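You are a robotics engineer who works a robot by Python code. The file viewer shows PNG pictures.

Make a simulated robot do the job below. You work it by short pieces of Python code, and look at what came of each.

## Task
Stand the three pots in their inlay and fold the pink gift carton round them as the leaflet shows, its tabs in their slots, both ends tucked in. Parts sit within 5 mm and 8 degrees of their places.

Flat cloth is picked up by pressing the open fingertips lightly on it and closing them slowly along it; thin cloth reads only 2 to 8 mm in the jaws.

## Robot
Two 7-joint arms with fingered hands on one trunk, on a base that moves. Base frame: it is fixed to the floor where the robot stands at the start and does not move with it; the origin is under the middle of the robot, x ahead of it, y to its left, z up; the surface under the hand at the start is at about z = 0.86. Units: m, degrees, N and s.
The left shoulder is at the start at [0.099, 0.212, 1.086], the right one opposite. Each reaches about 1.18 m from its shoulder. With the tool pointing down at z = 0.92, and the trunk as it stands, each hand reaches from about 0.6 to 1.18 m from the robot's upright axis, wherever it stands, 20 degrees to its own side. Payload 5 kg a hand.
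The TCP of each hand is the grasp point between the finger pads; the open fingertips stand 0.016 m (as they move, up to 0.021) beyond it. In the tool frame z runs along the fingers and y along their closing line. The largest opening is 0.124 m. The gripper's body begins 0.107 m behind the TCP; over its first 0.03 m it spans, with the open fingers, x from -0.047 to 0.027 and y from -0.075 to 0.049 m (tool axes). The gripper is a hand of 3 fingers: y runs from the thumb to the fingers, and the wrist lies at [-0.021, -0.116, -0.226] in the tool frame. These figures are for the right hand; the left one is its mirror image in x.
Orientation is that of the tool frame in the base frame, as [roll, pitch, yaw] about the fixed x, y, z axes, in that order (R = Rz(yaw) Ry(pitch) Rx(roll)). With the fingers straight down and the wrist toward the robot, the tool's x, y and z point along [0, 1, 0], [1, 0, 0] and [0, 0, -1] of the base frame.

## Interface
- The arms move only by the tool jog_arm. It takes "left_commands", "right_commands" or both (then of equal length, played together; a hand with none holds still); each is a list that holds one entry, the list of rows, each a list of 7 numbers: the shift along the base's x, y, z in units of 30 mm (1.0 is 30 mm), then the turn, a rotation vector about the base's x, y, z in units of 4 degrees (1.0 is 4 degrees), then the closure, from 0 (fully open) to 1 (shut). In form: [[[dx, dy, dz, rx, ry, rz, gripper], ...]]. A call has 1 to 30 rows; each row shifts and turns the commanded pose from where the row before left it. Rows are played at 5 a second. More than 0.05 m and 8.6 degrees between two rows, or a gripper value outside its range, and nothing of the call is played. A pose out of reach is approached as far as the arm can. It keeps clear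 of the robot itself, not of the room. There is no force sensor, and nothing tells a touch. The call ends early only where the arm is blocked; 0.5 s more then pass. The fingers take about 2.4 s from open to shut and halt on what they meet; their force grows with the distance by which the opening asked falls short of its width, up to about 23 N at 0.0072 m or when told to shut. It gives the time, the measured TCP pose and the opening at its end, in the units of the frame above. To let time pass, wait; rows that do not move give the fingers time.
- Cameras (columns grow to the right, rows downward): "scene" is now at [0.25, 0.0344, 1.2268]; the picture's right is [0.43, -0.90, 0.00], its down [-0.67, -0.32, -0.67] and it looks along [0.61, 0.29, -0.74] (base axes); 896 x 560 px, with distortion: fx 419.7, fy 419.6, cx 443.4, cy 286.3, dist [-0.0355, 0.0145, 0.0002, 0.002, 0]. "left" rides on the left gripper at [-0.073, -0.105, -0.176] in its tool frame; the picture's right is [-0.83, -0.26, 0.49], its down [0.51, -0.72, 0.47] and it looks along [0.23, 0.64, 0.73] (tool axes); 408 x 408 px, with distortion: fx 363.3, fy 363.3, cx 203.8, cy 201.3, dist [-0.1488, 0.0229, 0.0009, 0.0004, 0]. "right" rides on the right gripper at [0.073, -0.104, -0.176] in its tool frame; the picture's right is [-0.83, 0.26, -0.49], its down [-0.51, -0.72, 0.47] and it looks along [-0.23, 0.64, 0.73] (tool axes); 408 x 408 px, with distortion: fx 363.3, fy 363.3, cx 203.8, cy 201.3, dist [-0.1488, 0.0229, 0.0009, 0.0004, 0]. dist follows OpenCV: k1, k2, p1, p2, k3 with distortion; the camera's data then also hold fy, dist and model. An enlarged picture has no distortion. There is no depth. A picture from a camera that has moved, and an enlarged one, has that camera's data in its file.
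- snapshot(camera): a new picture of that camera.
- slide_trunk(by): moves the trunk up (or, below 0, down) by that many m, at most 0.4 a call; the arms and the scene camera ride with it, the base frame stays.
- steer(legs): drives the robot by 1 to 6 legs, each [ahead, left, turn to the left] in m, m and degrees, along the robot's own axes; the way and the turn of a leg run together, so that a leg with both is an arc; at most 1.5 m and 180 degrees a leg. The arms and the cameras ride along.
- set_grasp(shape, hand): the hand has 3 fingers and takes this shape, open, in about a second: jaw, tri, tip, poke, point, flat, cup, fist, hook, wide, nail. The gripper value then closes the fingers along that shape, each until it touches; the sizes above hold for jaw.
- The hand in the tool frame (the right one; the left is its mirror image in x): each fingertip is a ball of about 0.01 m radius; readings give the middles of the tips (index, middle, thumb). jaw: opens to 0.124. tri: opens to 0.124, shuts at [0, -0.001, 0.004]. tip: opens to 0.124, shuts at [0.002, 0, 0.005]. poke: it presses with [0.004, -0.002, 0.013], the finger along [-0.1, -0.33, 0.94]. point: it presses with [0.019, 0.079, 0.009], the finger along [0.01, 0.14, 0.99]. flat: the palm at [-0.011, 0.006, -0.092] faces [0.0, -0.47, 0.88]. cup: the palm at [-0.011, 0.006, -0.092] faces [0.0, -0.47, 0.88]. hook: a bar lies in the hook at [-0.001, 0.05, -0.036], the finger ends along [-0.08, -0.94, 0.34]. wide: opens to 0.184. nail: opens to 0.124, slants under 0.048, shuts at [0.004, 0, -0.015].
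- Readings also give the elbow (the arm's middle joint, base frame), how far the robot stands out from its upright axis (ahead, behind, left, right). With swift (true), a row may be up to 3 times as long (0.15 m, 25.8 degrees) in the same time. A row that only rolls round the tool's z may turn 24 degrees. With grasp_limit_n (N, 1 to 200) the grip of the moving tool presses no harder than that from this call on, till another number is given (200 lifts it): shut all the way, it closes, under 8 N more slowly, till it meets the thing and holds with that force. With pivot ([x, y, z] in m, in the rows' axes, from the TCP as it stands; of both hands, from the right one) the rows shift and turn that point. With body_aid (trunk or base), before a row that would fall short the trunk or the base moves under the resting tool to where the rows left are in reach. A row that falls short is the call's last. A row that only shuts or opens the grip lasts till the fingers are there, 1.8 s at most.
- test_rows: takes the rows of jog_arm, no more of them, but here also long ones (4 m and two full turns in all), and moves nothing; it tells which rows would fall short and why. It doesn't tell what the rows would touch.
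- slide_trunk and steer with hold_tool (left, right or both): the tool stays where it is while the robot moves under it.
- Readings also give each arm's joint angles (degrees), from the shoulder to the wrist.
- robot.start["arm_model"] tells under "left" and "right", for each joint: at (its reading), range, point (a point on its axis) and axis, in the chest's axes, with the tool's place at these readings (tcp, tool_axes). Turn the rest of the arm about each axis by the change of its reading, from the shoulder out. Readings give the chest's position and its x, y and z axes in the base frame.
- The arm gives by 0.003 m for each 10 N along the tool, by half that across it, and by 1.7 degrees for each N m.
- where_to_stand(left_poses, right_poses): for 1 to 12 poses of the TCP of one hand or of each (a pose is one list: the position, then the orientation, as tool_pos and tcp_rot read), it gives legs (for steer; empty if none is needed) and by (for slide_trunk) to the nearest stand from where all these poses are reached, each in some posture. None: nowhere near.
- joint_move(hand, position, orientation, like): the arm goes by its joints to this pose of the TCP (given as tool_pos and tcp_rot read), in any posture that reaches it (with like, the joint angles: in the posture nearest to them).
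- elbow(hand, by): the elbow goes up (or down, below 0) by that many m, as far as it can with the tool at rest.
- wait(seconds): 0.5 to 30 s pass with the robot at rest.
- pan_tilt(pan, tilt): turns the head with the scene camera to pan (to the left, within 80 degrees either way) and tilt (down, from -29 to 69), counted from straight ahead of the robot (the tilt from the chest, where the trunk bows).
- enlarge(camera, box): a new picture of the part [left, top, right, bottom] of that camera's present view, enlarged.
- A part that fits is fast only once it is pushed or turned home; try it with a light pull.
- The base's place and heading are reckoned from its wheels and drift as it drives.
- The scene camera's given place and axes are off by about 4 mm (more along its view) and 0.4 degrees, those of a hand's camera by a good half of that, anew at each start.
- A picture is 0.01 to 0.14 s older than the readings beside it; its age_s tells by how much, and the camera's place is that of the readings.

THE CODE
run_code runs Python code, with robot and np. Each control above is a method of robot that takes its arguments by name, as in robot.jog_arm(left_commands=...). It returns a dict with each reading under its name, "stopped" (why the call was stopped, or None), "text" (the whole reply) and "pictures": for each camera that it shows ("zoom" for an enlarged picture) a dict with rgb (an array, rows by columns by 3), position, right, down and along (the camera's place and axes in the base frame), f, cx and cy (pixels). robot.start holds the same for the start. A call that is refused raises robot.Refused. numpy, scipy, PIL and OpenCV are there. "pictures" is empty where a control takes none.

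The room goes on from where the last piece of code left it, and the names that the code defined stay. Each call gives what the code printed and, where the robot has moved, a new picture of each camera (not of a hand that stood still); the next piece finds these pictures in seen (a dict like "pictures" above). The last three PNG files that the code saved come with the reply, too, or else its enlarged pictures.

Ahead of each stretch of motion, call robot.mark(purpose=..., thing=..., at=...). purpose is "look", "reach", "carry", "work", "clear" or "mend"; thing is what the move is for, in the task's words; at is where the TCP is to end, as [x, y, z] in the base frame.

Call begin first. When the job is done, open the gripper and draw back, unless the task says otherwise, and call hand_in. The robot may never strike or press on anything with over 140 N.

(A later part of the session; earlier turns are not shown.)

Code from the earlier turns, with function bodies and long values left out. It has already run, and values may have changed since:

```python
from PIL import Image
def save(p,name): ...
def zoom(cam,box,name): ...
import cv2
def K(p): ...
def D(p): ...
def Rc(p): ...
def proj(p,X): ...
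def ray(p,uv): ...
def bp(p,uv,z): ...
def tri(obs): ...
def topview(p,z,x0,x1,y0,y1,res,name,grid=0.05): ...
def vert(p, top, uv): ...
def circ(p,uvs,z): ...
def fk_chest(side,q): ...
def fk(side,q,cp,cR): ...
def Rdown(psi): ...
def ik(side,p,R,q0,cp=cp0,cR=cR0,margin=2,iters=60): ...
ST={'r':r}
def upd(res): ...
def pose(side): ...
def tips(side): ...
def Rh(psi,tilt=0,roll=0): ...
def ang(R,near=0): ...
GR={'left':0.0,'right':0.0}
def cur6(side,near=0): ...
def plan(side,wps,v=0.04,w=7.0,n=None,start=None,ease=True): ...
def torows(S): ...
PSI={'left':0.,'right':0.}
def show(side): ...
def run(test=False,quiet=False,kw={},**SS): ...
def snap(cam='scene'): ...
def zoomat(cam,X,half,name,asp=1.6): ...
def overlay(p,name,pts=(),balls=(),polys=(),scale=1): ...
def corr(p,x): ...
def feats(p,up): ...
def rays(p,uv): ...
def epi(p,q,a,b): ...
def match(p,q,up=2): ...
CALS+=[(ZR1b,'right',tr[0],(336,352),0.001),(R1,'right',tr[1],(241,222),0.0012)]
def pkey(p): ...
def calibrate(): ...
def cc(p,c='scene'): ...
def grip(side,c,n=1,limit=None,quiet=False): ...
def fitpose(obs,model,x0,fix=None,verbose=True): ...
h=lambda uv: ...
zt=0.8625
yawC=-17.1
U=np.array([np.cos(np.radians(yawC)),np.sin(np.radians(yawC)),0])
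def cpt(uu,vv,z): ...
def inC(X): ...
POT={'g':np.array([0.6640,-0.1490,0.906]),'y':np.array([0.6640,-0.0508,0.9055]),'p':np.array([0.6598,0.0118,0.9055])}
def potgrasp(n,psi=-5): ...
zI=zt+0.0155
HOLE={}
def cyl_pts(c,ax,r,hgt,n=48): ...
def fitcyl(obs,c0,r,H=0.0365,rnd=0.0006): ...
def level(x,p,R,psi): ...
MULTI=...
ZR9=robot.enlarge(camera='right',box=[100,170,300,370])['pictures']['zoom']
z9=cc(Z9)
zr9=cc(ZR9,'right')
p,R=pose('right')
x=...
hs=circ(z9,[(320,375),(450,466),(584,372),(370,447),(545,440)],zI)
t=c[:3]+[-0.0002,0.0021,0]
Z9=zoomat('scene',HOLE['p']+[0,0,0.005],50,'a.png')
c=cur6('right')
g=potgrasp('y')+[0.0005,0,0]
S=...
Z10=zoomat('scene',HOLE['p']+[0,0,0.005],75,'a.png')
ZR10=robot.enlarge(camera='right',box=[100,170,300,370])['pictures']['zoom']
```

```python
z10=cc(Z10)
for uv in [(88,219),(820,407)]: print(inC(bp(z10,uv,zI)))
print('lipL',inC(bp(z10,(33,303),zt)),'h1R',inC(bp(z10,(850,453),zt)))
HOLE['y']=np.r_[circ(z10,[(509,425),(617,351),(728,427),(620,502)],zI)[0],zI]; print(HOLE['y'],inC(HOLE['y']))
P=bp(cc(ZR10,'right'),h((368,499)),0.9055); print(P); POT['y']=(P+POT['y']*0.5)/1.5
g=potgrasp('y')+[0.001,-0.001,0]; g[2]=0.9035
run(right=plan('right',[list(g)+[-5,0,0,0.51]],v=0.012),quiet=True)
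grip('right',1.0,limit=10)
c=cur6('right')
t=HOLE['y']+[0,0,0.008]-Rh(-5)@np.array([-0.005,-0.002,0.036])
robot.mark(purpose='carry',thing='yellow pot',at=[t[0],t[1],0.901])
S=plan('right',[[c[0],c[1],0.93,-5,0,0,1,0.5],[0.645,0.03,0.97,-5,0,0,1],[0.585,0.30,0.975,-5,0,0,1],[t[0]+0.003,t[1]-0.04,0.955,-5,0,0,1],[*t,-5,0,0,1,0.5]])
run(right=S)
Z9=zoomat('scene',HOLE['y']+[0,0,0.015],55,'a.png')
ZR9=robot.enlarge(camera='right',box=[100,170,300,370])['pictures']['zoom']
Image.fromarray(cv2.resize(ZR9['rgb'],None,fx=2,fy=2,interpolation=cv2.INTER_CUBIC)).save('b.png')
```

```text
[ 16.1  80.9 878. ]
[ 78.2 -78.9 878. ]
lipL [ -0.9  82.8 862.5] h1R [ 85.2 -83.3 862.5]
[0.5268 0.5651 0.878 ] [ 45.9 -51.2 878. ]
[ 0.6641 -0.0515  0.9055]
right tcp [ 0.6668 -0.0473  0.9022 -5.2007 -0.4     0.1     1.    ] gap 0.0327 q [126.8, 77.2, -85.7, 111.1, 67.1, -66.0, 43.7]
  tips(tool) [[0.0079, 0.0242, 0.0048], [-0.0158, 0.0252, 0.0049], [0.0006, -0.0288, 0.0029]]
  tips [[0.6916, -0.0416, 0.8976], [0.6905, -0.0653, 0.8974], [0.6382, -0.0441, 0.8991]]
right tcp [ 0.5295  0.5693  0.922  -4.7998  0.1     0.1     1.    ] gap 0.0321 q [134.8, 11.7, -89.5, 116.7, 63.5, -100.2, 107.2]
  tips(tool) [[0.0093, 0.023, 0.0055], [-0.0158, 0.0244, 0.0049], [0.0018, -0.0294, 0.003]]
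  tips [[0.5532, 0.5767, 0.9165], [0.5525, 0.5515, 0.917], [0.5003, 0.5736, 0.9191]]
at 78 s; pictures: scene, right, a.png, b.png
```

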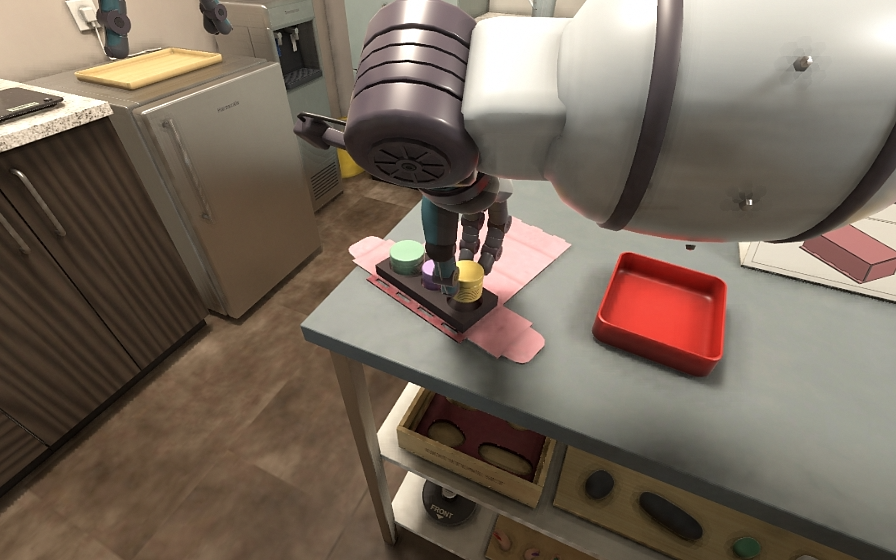

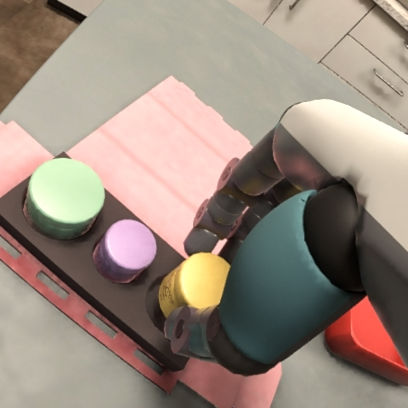

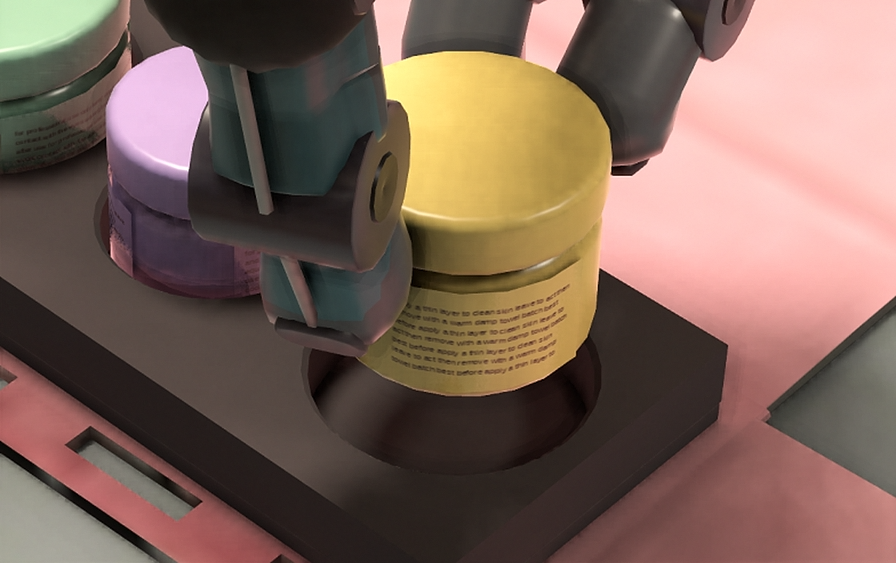

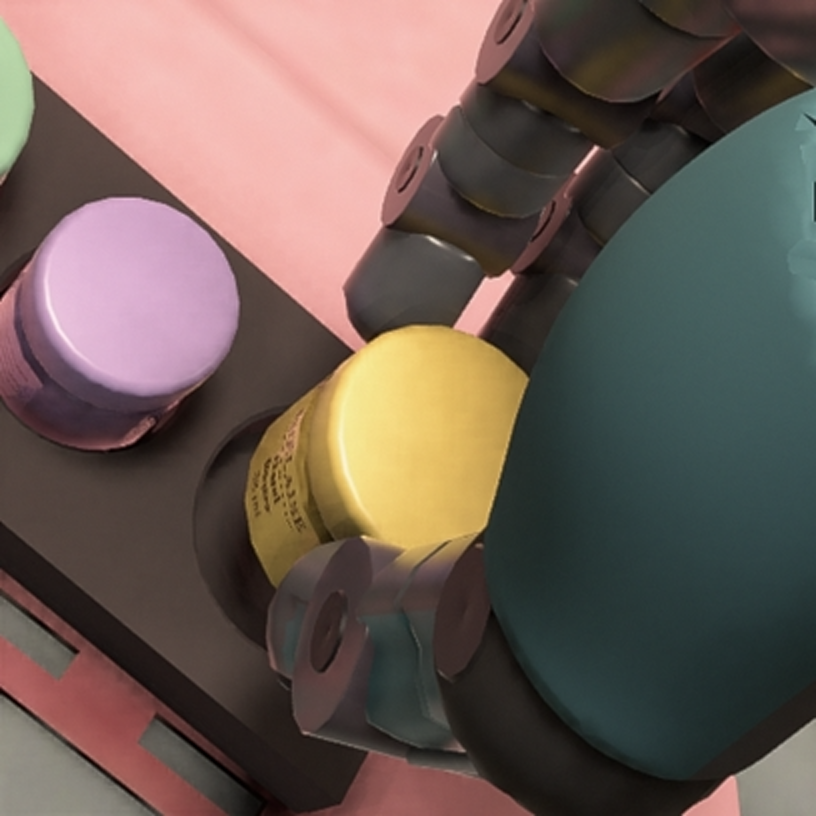

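```python
z9=cc(Z9); zr9=cc(ZR9,'right'); p,R=pose('right')
x=fitcyl([(z9,'top',(475,50)),(z9,'top',(390,66)),(z9,'top',(575,85)),(z9,'side',(609,180)),(z9,'side',(597,290)),(z9,'bot',(470,396)),(z9,'bot',(385,378)),(z9,'bot',(560,369)),
 (zr9,'top',h((430,325))),(zr9,'top',h((490,343))),(zr9,'top',h((528,378))),(zr9,'top',h((380,335))),(zr9,'bot',h((245,500))),(zr9,'bot',h((262,565))),(zr9,'side',h((300,399)))],p+R@np.array([-0.004,-0.002,0.036]),0.0198)
hs=circ(z9,[(302,370),(450,474),(602,375),(360,452),(560,444)],zI); print(hs,HOLE['y'])
print('offset',x[:3]-HOLE['y'])
```

```text
bottom [0.5283 0.5653 0.8861] tilt deg [ 2.9479 -0.9567] res 0.63
(array([0.5268, 0.5651]), np.float64(0.045287132022839044), np.float64(0.00023111935533882966)) [0.5268 0.5651 0.878 ]
offset [0.0016 0.0002 0.0081]
at 78 s; pictures: none, as the robot has not moved
```

```python
a,bh=level(x,p,R,-4.8); print(a)
t=HOLE['y']+[0.0004,0,0.003]-Rh(*a)@bh
t2=t+[0,0,-0.013]; t3=t2+0.003*U+[0,0,-0.0015]
run(right=plan('right',[[*t,*a,1,0.5],[*t2,*a,1],[*t3,*a,1,0.4]],v=0.006))
Z9=zoomat('scene',HOLE['y']+[0,0,0.0],60,'a.png')
```

```text
[-4.8    -2.9132 -0.6062]
right tcp [ 0.5297  0.5683  0.9014 -4.9755 -2.7999 -0.5006  1.    ] gap 0.0305 q [135.1, 10.9, -92.2, 117.9, 60.3, -100.6, 109.4]
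  tips(tool) [[0.0082, 0.0225, 0.0051], [-0.0158, 0.0244, 0.0049], [0.0013, -0.0281, 0.0041]]
  tips [[0.553, 0.5745, 0.8973], [0.5528, 0.5504, 0.8978], [0.502, 0.572, 0.8959]]
at 80 s; pictures: scene, right, a.png
```

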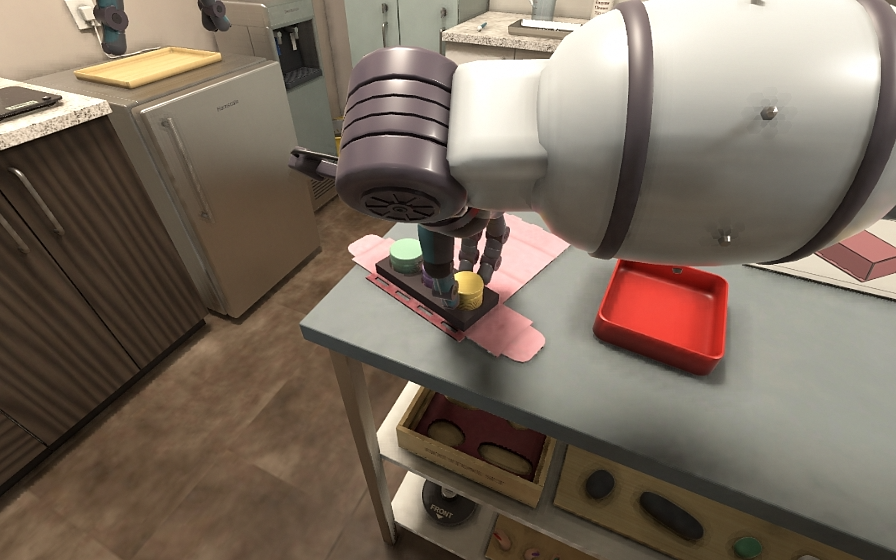

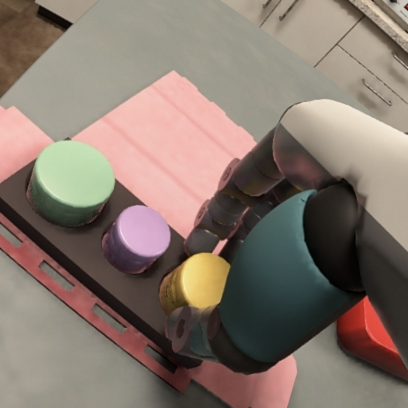

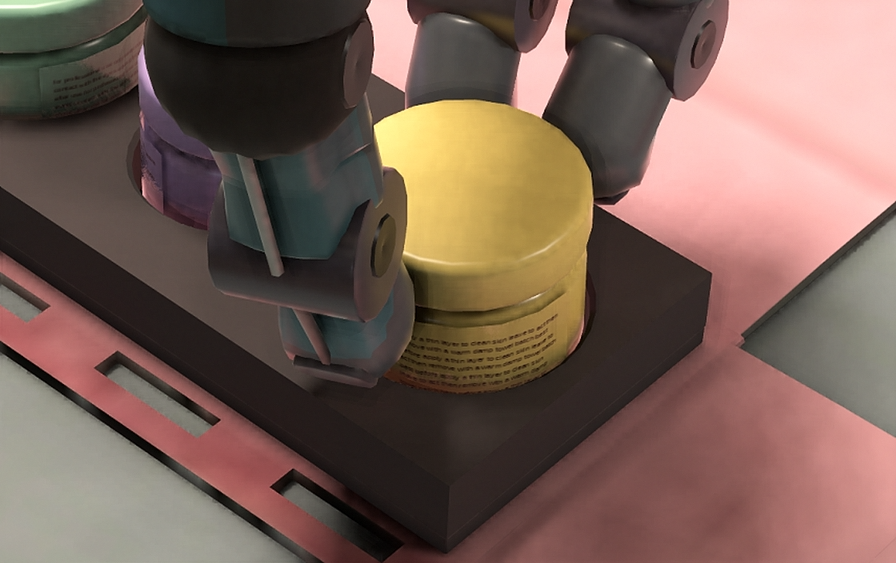

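```python
z9=cc(Z9)
for n,uv in dict(fb=(446,552),bb=(704,342),h1=(742,335),s4c=(403,546),s4b=(292,468)).items(): print(n,inC(bp(z9,uv,zt)))
print(ST['r']['text'])
```

```text
fb [ 13.6 -78.5 862.5]
bb [ 79.  -80.  862.5]
h1 [ 84.7 -83.7 862.5]
s4c [ 10.  -72.6 862.5]
s4b [ 10.6 -48.4 862.5]
t: 79.7
left_tool_pos: [0.563, 0.9783, 1.1283]
left_tcp_rot: [-179.9, 0.0, 90.1]
left_finger_gap: 0.1238
left_shape: jaw
left_fingertips: [[-0.0088, 0.0711, 0.0032], [0.0165, 0.0713, 0.0047], [-0.0004, -0.0718, 0.0023]]
left_joint angles: [89.5, 72.3, -5.9, 101.2, 75.0, -103.6, 12.9]
left_elbow: [0.1641, 1.0599, 1.0202]
right_tool_pos: [0.5297, 0.5683, 0.9014]
right_tcp_rot: [177.2, 0.5, 85.0]
right_finger_gap: 0.0305
right_shape: jaw
right_fingertips: [[0.0082, 0.0225, 0.0051], [-0.0158, 0.0244, 0.0049], [0.0013, -0.0281, 0.0041]]
right_joint angles: [135.1, 10.9, -92.2, 117.9, 60.3, -100.6, 109.4]
right_elbow: [0.4949, 0.1272, 1.1537]
right joints allow a turn about the tool's z of: [70.0, -260.0]
trunk travel left (down, up): [-0.273, 0.29]
robot x, y, heading: [-0.0784, 0.3936, 0.1]
stands out: [0.737, 0.298, 0.748, 0.34]
chest position: [0.0066, 0.3957, 1.0935]
chest axes: [[0.8052, 0.0012, -0.5931], [-0.0014, 1.0, 0.0], [0.5931, 0.0008, 0.8052]]
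head pan, tilt: [25.0, 42.0]
at 80 s; pictures: none, as the robot has not moved
```

```python
c=cur6('right')
robot.mark(purpose='clear',thing='yellow pot',at=[0.63,0.37,0.98])
grip('right',0.56,quiet=True)
SR=plan('right',[[c[0],c[1],0.94,*c[3:6],0.56,0.5],[0.56,0.50,0.975,20,0,0,0.56],[0.63,0.37,0.98,65,-12,0,0.56]])
run(test=True,right=SR)
run(right=SR)
robot.mark(purpose='reach',thing='pink gift carton',at=list(cpt(238,0,0.90)))
res=upd(robot.set_grasp(shape='nail',hand='left')); GR['left']=0
show('left')
t=cpt(238,0,0.90)
SL=plan('left',[[0.68,0.70,1.02,-10,0,0,0.4],[t[0],t[1],0.93,yawC,0,0,0.63],[*t,yawC,0,0,0.63,0.5]])
run(test=True,left=SL)
run(left=SL)
ZN=zoomat('scene',t,60,'a.png'); overlay(cc(ZN),'b.png',balls=tips('left'))
```

```text
16 rows: every row is in reach
right fingertips at the last pose, as now bent (base frame): [[0.639, 0.407, 0.984], [0.66, 0.396, 0.984], [0.615, 0.337, 0.97]]
right tcp [  0.6298   0.3683   0.9826  64.9643 -12.0998  -0.3068   0.56  ] gap 0.0522 q [126.6, 49.7, -78.5, 113.3, 95.5, -51.6, -1.2]
  tips(tool) [[0.0078, 0.0367, 0.0053], [-0.0163, 0.0369, 0.0042], [0.001, -0.0386, 0.0043]]
  tips [[0.6384, 0.4051, 0.9851], [0.6602, 0.3949, 0.9863], [0.6133, 0.3353, 0.9703]]
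left tcp [0.563  0.9783 1.1284 0.1    0.1    0.     0.    ] gap 0.1164 q [89.0, 72.2, -5.6, 101.3, 74.9, -103.6, 12.9]
  tips(tool) [[0.0004, 0.071, 0.0029], [0.0138, -0.0036, -0.0501], [-0.0004, -0.0718, 0.0023]]
  tips [[0.634, 0.9788, 1.1254], [0.5595, 0.9921, 1.1785], [0.4912, 0.9778, 1.1262]]
17 rows: every row is in reach
left fingertips at the last pose, as now bent (base frame): [[0.793, 0.536, 0.898], [0.725, 0.571, 0.953], [0.657, 0.578, 0.899]]
left tcp [  0.7254   0.5571   0.9001 -16.9995  -0.3     -0.1      0.63  ] gap 0.0469 q [92.7, 38.4, -38.8, 107.9, 50.5, -91.1, 28.5]
  tips(tool) [[-0.0032, 0.033, -0.0147], [0.0124, -0.0034, -0.0559], [-0.0031, -0.0337, -0.0159]]
  tips [[0.756, 0.5444, 0.915], [0.7255, 0.5701, 0.956], [0.6922, 0.564, 0.9158]]
at 90 s; pictures: scene, right, left, a.png, b.png
```

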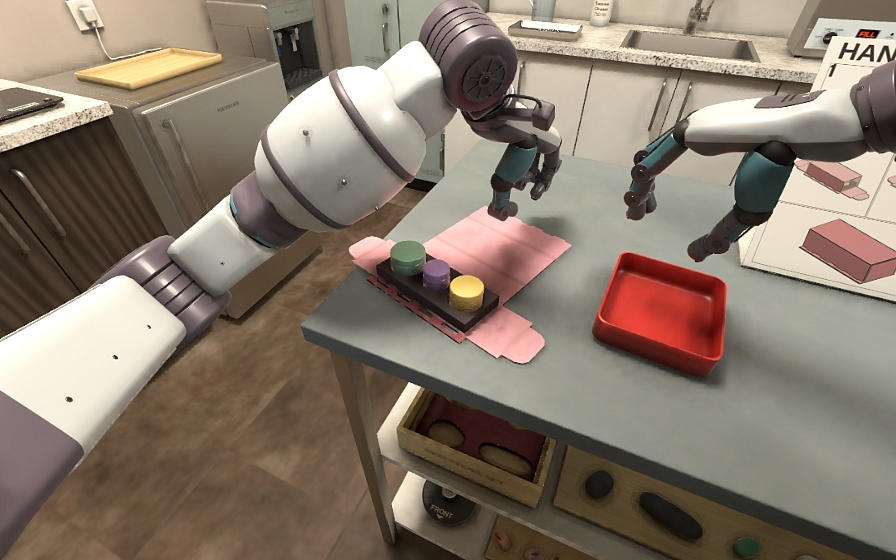

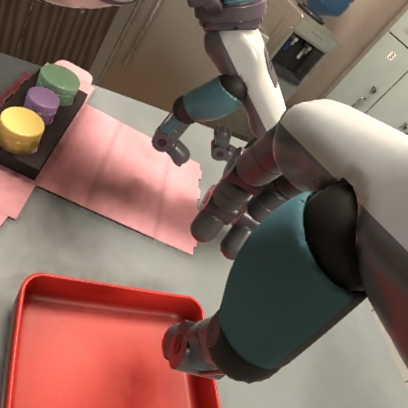

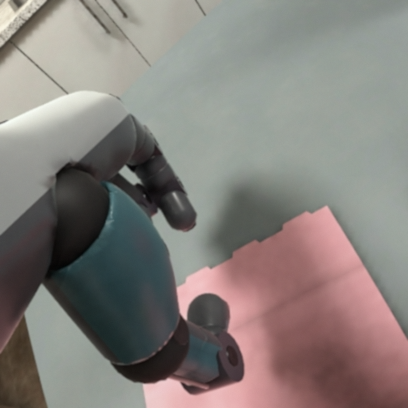

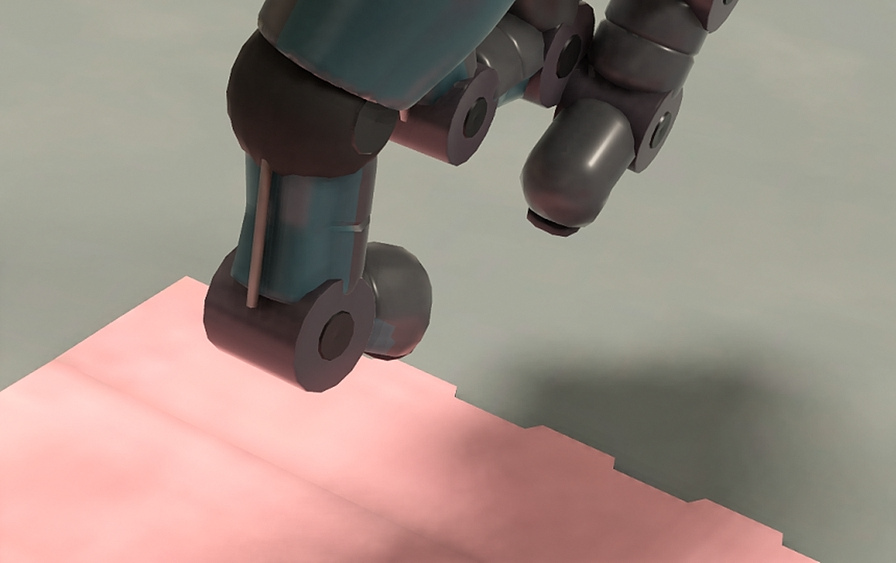

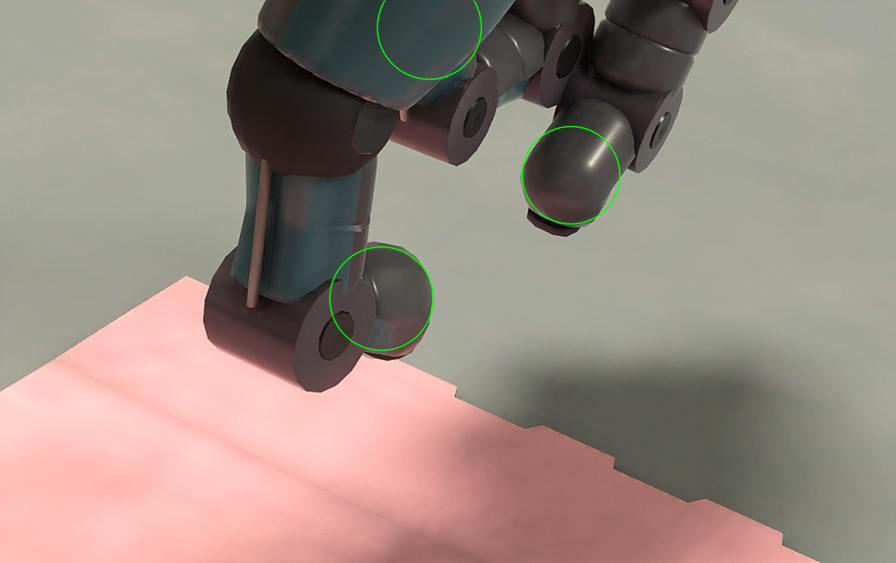

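```python
def zoom2(cam,box,name):
    p=robot.enlarge(camera=cam,box=box)['pictures']['zoom']
    Image.fromarray(cv2.resize(p['rgb'],None,fx=2,fy=2,interpolation=cv2.INTER_CUBIC)).save(name); return p
ZNr=zoom2('right',[145,105,245,205],'a.png')
ZNl=zoom2('left',[150,170,220,240],'b.png')
ZNs=zoom('scene',[480,160,570,225],'c.png')
```

```text
at 90 s; pictures: a.png, b.png, c.png
```

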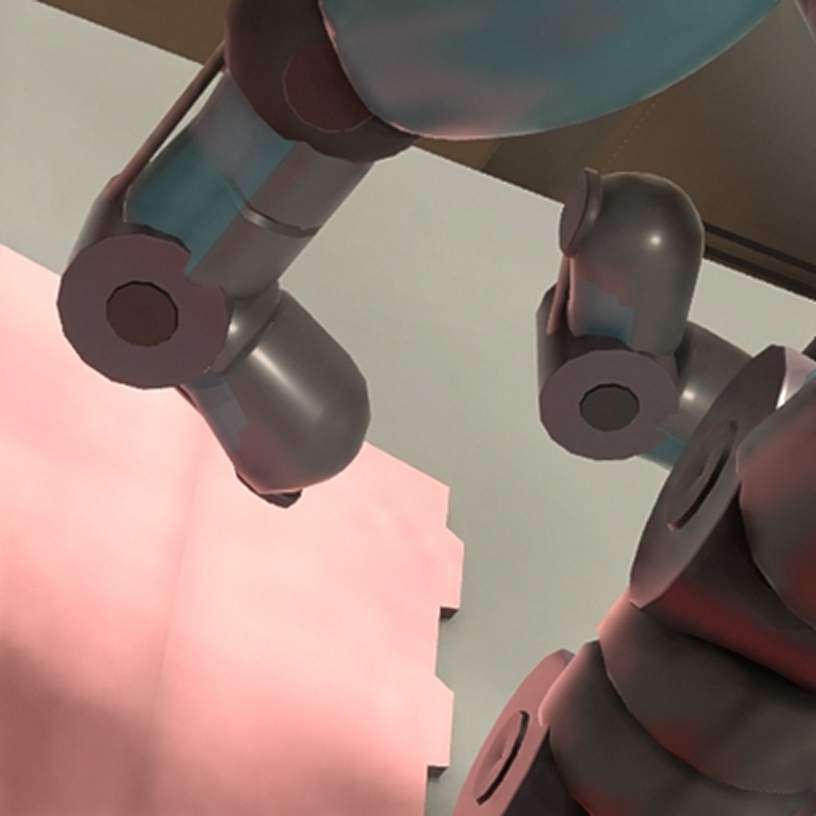

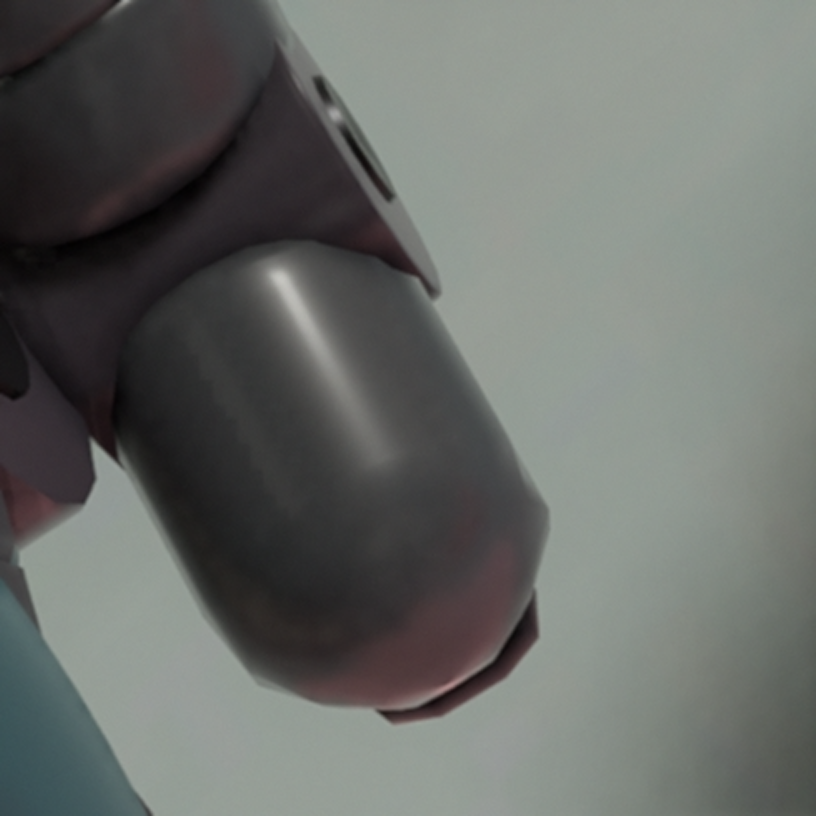

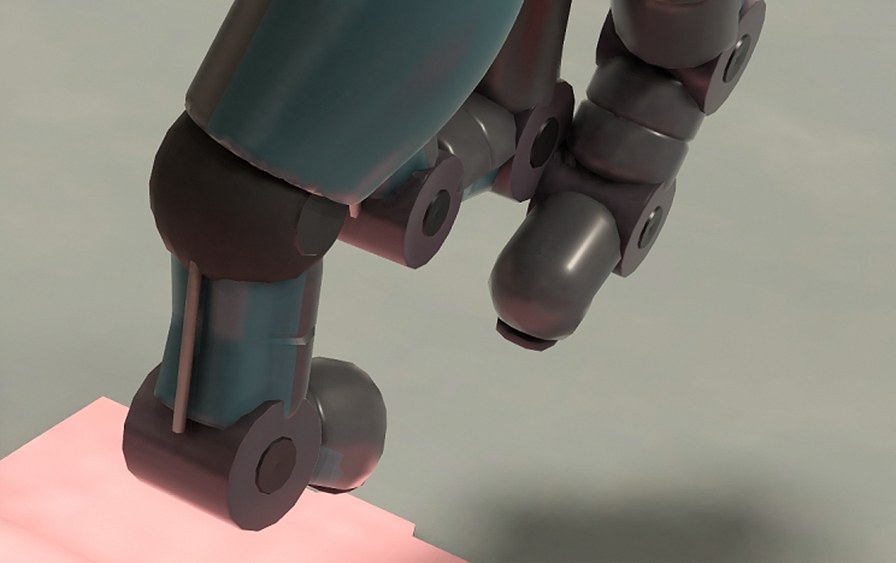

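```python
ZLe=zoom2('left',[170,180,370,380],'a.png')
Zs=zoom('scene',[440,195,590,289],'b.png')
p,R=pose('left'); tl=tips('left')
CALS+=[(ZNl,'left',tl[0],h((372,525)),0.001),(ZNs,'scene',tl[0],(545,277),0.001),(ZNr,'right',tl[2],h((298,418)),0.001)]
X,e=tri([(cc(ZNl,'left'),h((480,684))),(cc(ZNs),(518,338))]); print('nail edge',R.T@(X-p),R.T@(X-tl[0]),e)
X,e=tri([(cc(ZNl,'left'),h((372,525))),(cc(ZNs),(545,277))]); print('ball',R.T@(X-tl[0]),e)
# plane-of-finger intersections for the profile seen by the right camera
def onplane(pic,uv,P0,n):
    d=ray(pic,uv); return pic['position']+d*((P0-pic['position'])@n)/(d@n)
zr=cc(ZNr,'right')
for n_,uv,x0 in [('thumb nail tip',(298,500),-0.003),('thumb ball',(298,418),-0.003),('thumb IP',(142,313),-0.015),('mid DIP',(609,406),0.002),('mid ball',(636,240),0.012)]:
    print(n_,R.T@(onplane(zr,h(uv),p+R[:,0]*x0,R[:,0])-p))
for n_,uv,x0 in [('idx DIP',(650,228),-0.014),('idx PIP',(736,62),-0.014),('mid DIP',(436,212),0.002),('mid PIP',(545,142),0.002),('thumb IP',(275,464),-0.015)]:
    print(n_,R.T@(onplane(cc(ZNs),uv,p+R[:,0]*x0,R[:,0])-p))
```

```text
nail edge [-0.0026  0.0277 -0.0048] [ 0.0006 -0.0053  0.0099] [0.00023717473739052908, 0.00023717473739058096]
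ball [-0.0005 -0.001  -0.001 ] [0.00031543545835141436, 0.00031543545835155146]
thumb nail tip [-0.003  -0.0259 -0.0046]
thumb ball [-0.003  -0.033  -0.0167]
thumb IP [-0.015  -0.0615 -0.0276]
mid DIP [ 0.002   0.0034 -0.0393]
mid ball [ 0.012  -0.005  -0.0582]
idx DIP [-0.014   0.0473 -0.0228]
idx PIP [-0.014   0.0682 -0.0467]
mid DIP [ 0.002   0.0006 -0.0389]
mid PIP [ 0.002   0.0341 -0.0389]
thumb IP [-0.015  -0.067  -0.0282]
at 90 s; pictures: a.png, b.png
```

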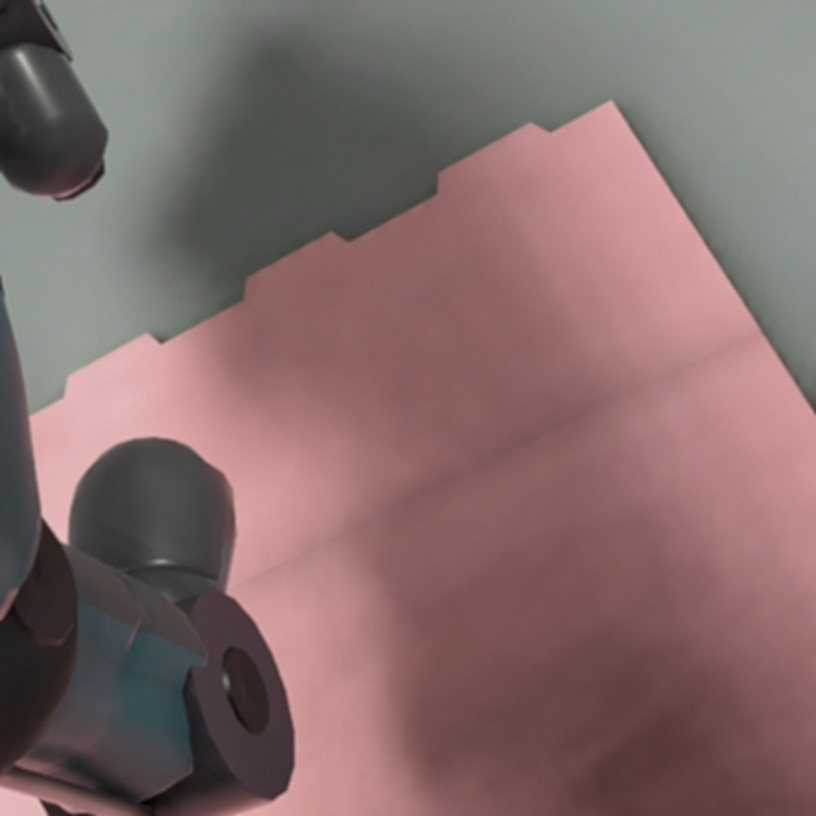

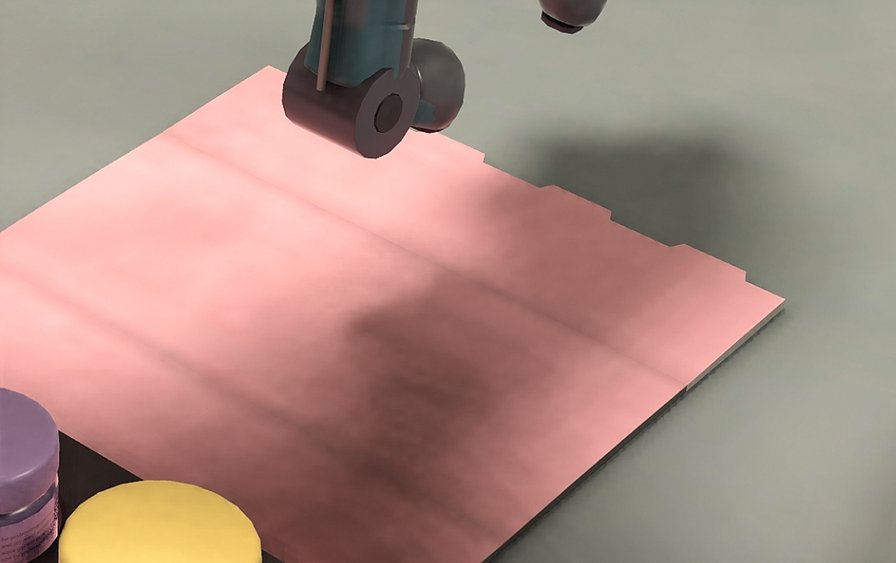

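```python
new=[[(Zs,'scene',(785,299)),(ZLe,'left',h((611,99)))],[(Zs,'scene',(745,270)),(ZLe,'left',h((531,123)))],[(Zs,'scene',(610,209)),(ZLe,'left',h((332,232)))],[(Zs,'scene',(484,152)),(ZLe,'left',h((147,332)))],[(Zs,'scene',(687,385)),(ZLe,'left',h((761,333)))]]
MULTI+=new
OFF=calibrate()
for m in new: X,e=tri([(cc(p_,c_),uv) for p_,c_,uv in m]); print(inC(X),e)
for m in MULTI[:-5]: X,e=tri([(cc(p_,c_),uv) for p_,c_,uv in m]); print(X,np.round(e[0],4))
print(inC(bp(cc(Zs),(269,65),zt)),inC(bp(cc(Zs),(785,299),zt)))
```

```text
scene [-0.  -0.6  0. ] [-0.1   0.01  0.22] +- [0.6 0.7 0.9] [0.07 0.06 0.07]
right [-0.2 -1.5  1.6] [ 0.11 -0.08 -0.05] +- [0.6 0.6 1.1] [0.09 0.09 0.08]
left [-0.4  2.1 -1. ] [0.19 0.07 0.04] +- [1.  0.8 1.7] [0.12 0.15 0.13]
[259.7 -82.7 860.7] [8.973156405207118e-05, 8.973156405205281e-05]
[262.9 -69.2 861.5] [1.7211366793847284e-05, 1.721136679390437e-05]
[263.1 -29.  861.5] [9.47470482539239e-05, 9.474704825408654e-05]
[263.9  11.4 861.1] [7.865833343116484e-05, 7.865833343096213e-05]
[212.3 -82.5 860.6] [0.00024827596970889484, 0.0002482759697088774]
[0.7709 0.6353 0.8605] 0.0005
[0.7204 0.4769 0.8614] 0.0003
[0.556  0.5288 0.8603] 0.0001
[ 0.5817 -0.0142  0.8886] 0.0002
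[ 0.5187 -0.0307  0.8888] 0.0003
[ 0.6607 -0.0489  0.9046] 0.0006
[0.7258 0.473  0.8595] 0.0006
[0.6808 0.487  0.8594] 0.0005
[0.5586 0.5237 0.8604] 0.0009
[0.5423 0.4803 0.86  ] 0.0004
[0.5365 0.699  0.8784] 0.0001
[0.5303 0.6925 0.8626] 0.0
[ 0.6638 -0.1487  0.9063] 0.0006
[ 0.6642 -0.0514  0.9049] 0.0005
[ 0.7816 -0.135   0.8744] 0.0002
[258.   81.1 862.5] [257.2 -83.6 862.5]
at 90 s; pictures: none, as the robot has not moved
```

```python
robot.mark(purpose='reach',thing='pink gift carton',at=list(cpt(165,-55,0.87)))
res=upd(robot.set_grasp(shape='point',hand='right')); GR['right']=0
show('right')
def at(toolpt,X,psi,tilt=0,roll=0,g=0,f=1):
    return [*(np.array(X)-Rh(psi,tilt,roll)@np.array(toolpt)),psi,tilt,roll,g,f]
PT=np.array(ST['r']['right_fingertips'][0])
NL=np.array([-0.0026,0.0277,-0.0045])
ZT=0.8585
SR=plan('right',[at(PT,cpt(165,-75,0.92),73,-15),at(PT,cpt(165,-55,0.885),73,-15,f=0.6)])
SL=plan('left',[at(NL,cpt(266,0,ZT+0.010),yawC,5,0,0.63,0.5)])
run(test=True,right=SR,left=SL)
```

```text
right tcp [  0.6296   0.3682   0.9827  64.9643 -12.0998  -0.3068   0.    ] gap 0.0 q [126.4, 49.7, -78.6, 113.3, 95.4, -51.5, -1.1]
  tips(tool) [[0.0186, 0.0821, -0.0027], [-0.0143, -0.009, -0.0622], [0.0241, 0.0388, -0.0318]]
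  tips [[0.6465, 0.4483, 1.0025], [0.633, 0.3425, 1.0417], [0.6209, 0.4068, 1.0218]]
7 rows: every row is in reach
left fingertips at the last pose, as now bent (base frame): [[0.758, 0.547, 0.879], [0.731, 0.572, 0.923], [0.694, 0.567, 0.886]]
right fingertips at the last pose, as now bent (base frame): [[0.64, 0.528, 0.883], [0.641, 0.419, 0.918], [0.621, 0.482, 0.901]]
at 91 s; pictures: scene, right
```

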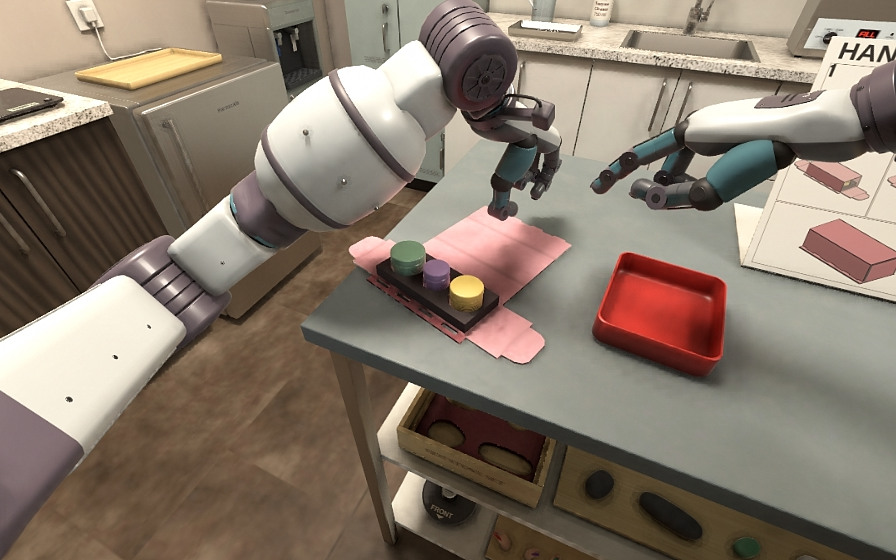

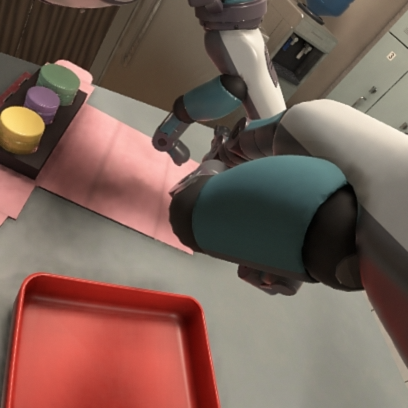

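```python
p,R=pose('right'); s=cc(snap())
for n_,uv,x0 in [('thumb MCP',(702,193),0.02),('thumb IP',(652,196),0.03),('idx PIP',(628,162),0.025),('idx DIP',(606,178),0.025)]:
    print(n_,R.T@(onplane(s,uv,p+R[:,0]*x0,R[:,0])-p))
SR=plan('right',[at(PT,cpt(165,-80,0.93),73,3),at(PT,cpt(165,-55,0.880),73,5,f=0.5)])
SL=plan('left',[at(NL,cpt(266,0,ZT+0.008),yawC,5,0,0.63,0.3)])
run(test=True,right=SR,left=SL)
run(right=SR,left=SL)
def look(X,half=60,name='a.png',balls=None):
    z=zoomat('scene',X,half,name)
    return cc(z)
z=look(cpt(215,-20,0.87),70)
ZLe=zoom2('left',[120,170,280,330],'b.png')
```

```text
thumb MCP [ 0.02   -0.009  -0.0577]
thumb IP [ 0.03    0.0264 -0.0323]
idx PIP [ 0.025   0.0678 -0.0454]
idx DIP [ 0.025   0.081  -0.0159]
8 rows: every row is in reach
left fingertips at the last pose, as now bent (base frame): [[0.758, 0.547, 0.877], [0.731, 0.572, 0.921], [0.695, 0.567, 0.884]]
right fingertips at the last pose, as now bent (base frame): [[0.64, 0.528, 0.878], [0.646, 0.436, 0.947], [0.623, 0.491, 0.912]]
right tcp [ 0.633   0.4435  0.8834 72.8     5.2     0.      0.    ] gap 0.0 q [126.2, 34.0, -86.1, 103.6, 92.9, -62.0, -3.7]
  tips(tool) [[0.0184, 0.077, 0.0005], [-0.0144, -0.0086, -0.0689], [0.0231, 0.0367, -0.0319]]
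  tips [[0.6381, 0.5222, 0.8759], [0.6461, 0.437, 0.9528], [0.6226, 0.488, 0.9118]]
left tcp [  0.726    0.5608   0.8657 -17.3822   5.1      0.2008   0.63  ] gap 0.0469 q [92.6, 37.9, -41.1, 104.6, 51.8, -92.1, 27.1]
  tips(tool) [[-0.0032, 0.033, -0.0147], [0.0124, -0.0034, -0.0559], [-0.0031, -0.0337, -0.0159]]
  tips [[0.7576, 0.5475, 0.8774], [0.7312, 0.572, 0.9217], [0.6944, 0.5674, 0.8845]]
at 94 s; pictures: scene, right, left, a.png, b.png
```

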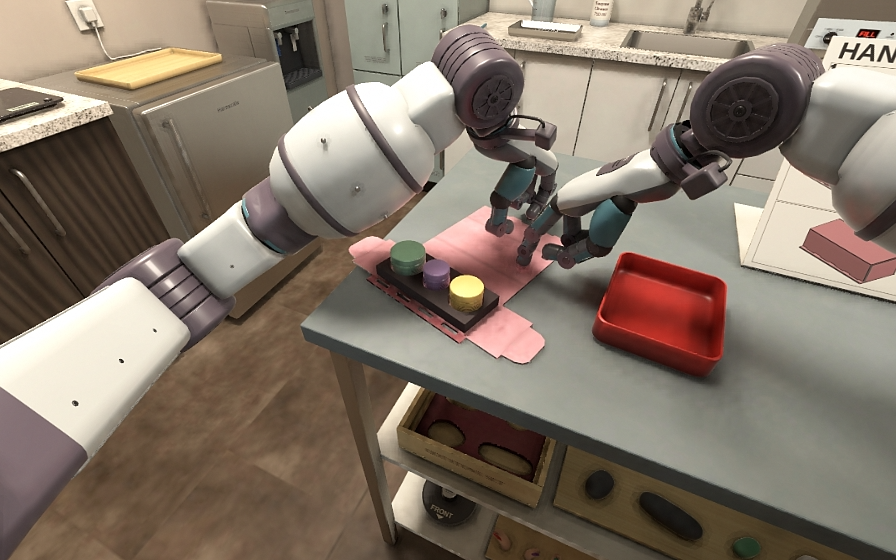

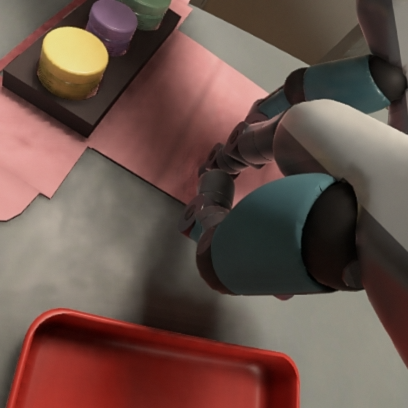

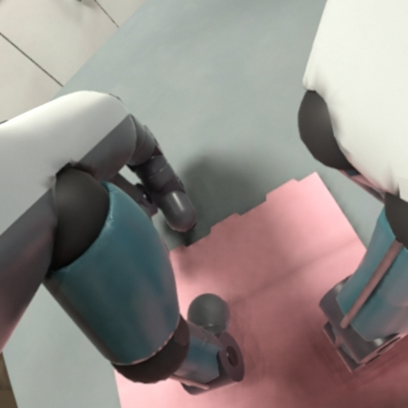

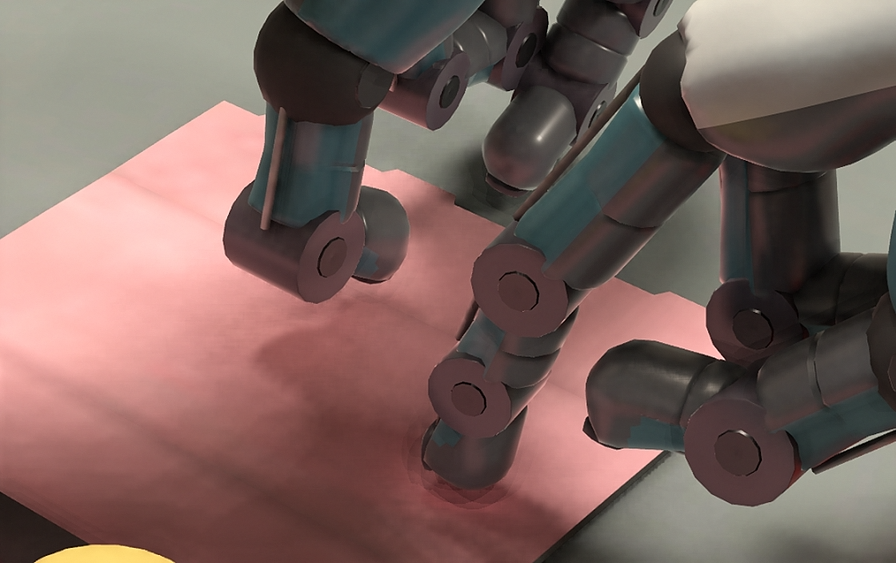

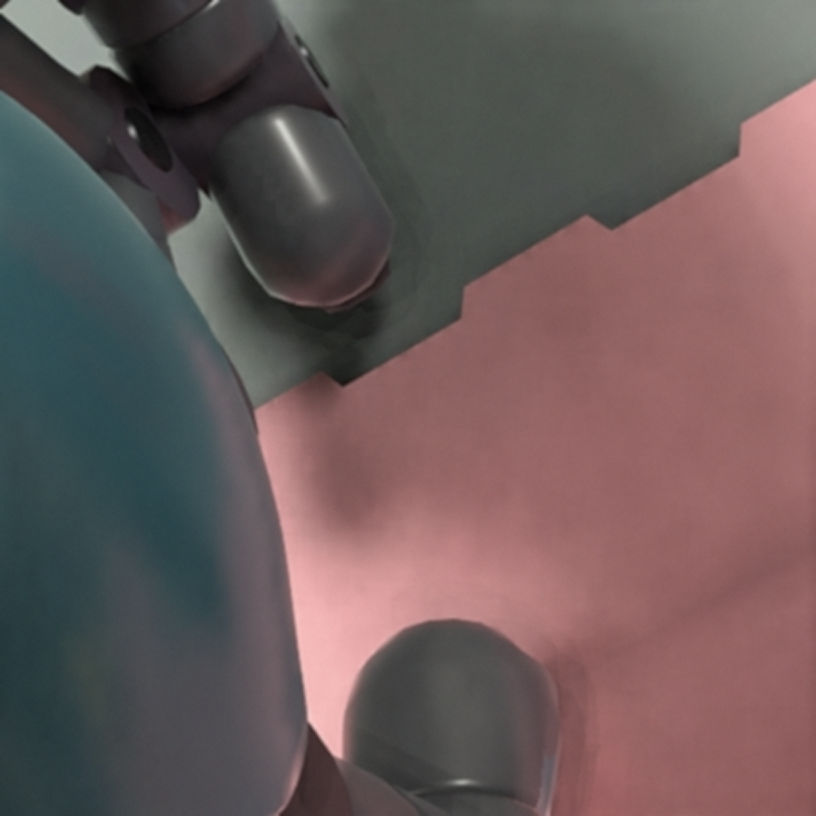

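```python
def rel(side,d,da=(0,0,0),g=None,f=1,base=None):
    c=cur6(side,PSI[side]) if base is None else np.array(base[:7],float)
    return [*(c[:3]+np.array(d)),*(c[3:6]+np.array(da)),c[6] if g is None else g,f]
robot.mark(purpose='work',thing='pink gift carton',at=list(cpt(200,0,0.91)))
run(right=plan('right',[rel('right',[0,0,-0.006])],n=3),left=plan('left',[rel('left',-0.001*U+[0,0,-0.0095])],n=3),kw={'grasp_limit_n':4})
z=look(cpt(215,-20,0.87),70)
ZLe=zoom2('left',[120,170,280,330],'b.png')
```

```text
right tcp [ 0.6339  0.4427  0.8793 72.8     4.9     0.      0.    ] gap 0.0 q [125.7, 34.1, -86.1, 103.6, 92.5, -61.6, -3.8]
  tips(tool) [[0.0184, 0.0782, 0.0008], [-0.0144, -0.0086, -0.0689], [0.0231, 0.0367, -0.0319]]
  tips [[0.6393, 0.5225, 0.8718], [0.6469, 0.4359, 0.9487], [0.6235, 0.4871, 0.9079]]
left tcp [  0.726    0.5604   0.8581 -17.4832   4.8      0.2007   0.63  ] gap 0.047 q [91.7, 38.1, -41.2, 104.8, 51.3, -91.3, 27.2]
  tips(tool) [[-0.0032, 0.033, -0.0147], [0.0124, -0.0034, -0.0559], [-0.0031, -0.0337, -0.0159]]
  tips [[0.7576, 0.5471, 0.87], [0.7309, 0.5717, 0.9141], [0.6943, 0.5671, 0.8768]]
at 95 s; pictures: scene, right, left, a.png, b.png
```

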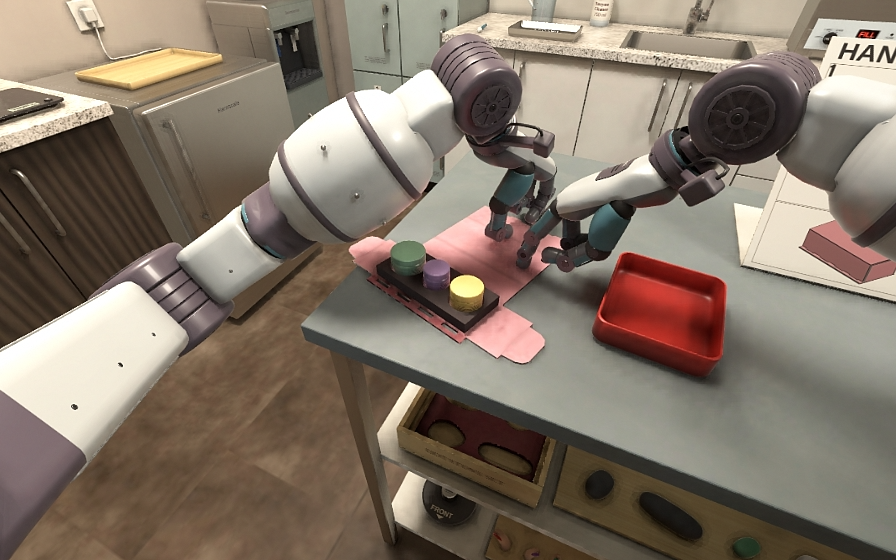

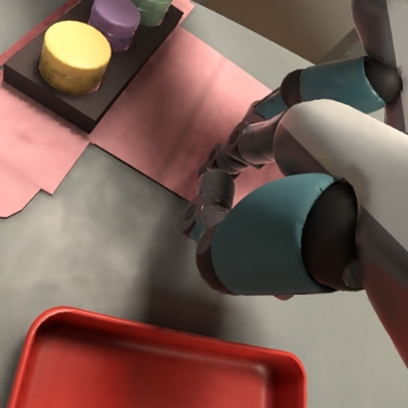

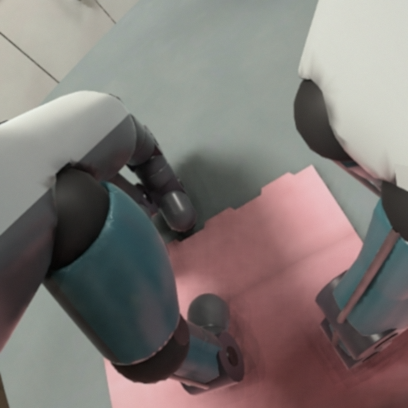

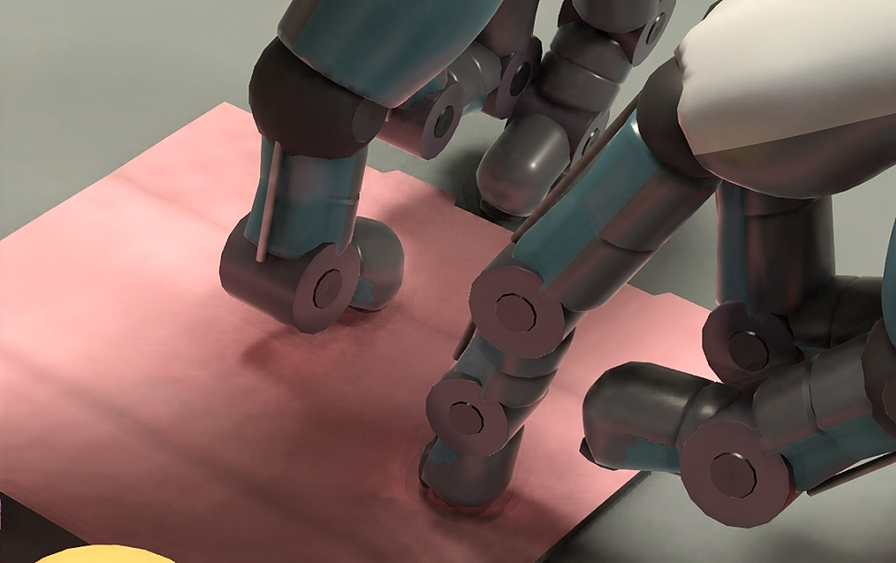

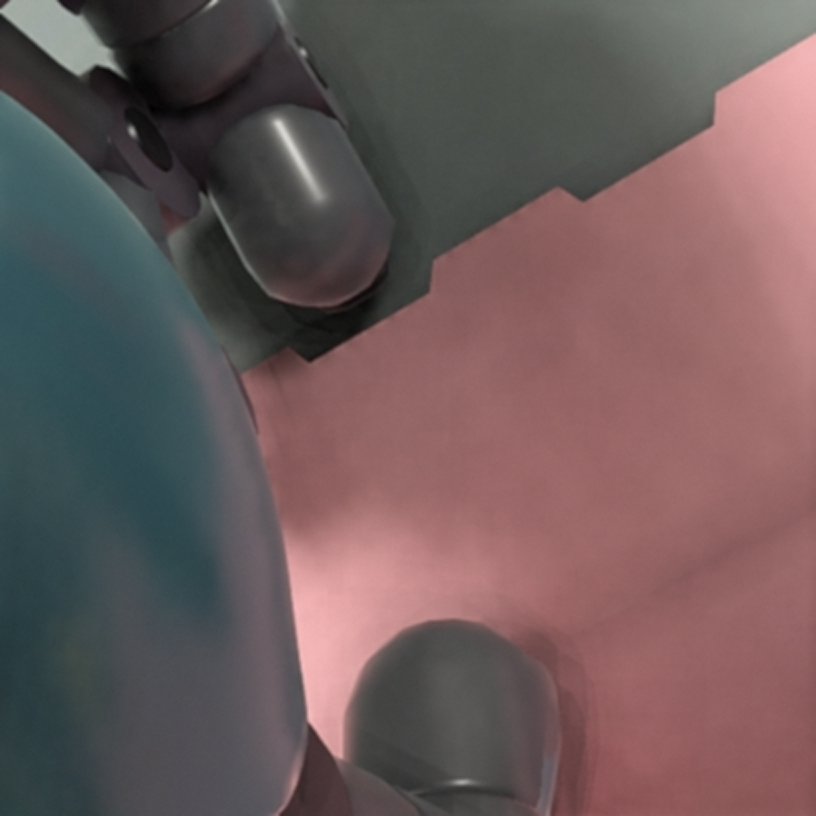

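```python
run(right=plan('right',[rel('right',[0,0,-0.003])],n=2),left=plan('left',[rel('left',[0,0,-0.002])],n=2))
z=look(cpt(240,-10,0.87),45)
```

```text
right tcp [ 0.6337  0.4437  0.8762 72.9     4.6    -0.      0.    ] gap 0.0 q [125.5, 34.2, -86.1, 103.7, 92.3, -61.2, -3.7]
  tips(tool) [[0.0186, 0.0776, -0.0005], [-0.0144, -0.0086, -0.0689], [0.0231, 0.0367, -0.0319]]
  tips [[0.6387, 0.5231, 0.8705], [0.6466, 0.4366, 0.9456], [0.6231, 0.4879, 0.9051]]
left tcp [  0.7262   0.5606   0.8579 -17.3921   4.5      0.1003   0.63  ] gap 0.0462 q [91.6, 38.1, -41.1, 104.9, 51.3, -91.0, 27.1]
  tips(tool) [[-0.0032, 0.033, -0.0147], [0.0124, -0.0034, -0.0559], [-0.0031, -0.0337, -0.0159]]
  tips [[0.7577, 0.5473, 0.87], [0.7308, 0.572, 0.9139], [0.6944, 0.5673, 0.8764]]
at 95 s; pictures: scene, a.png
```

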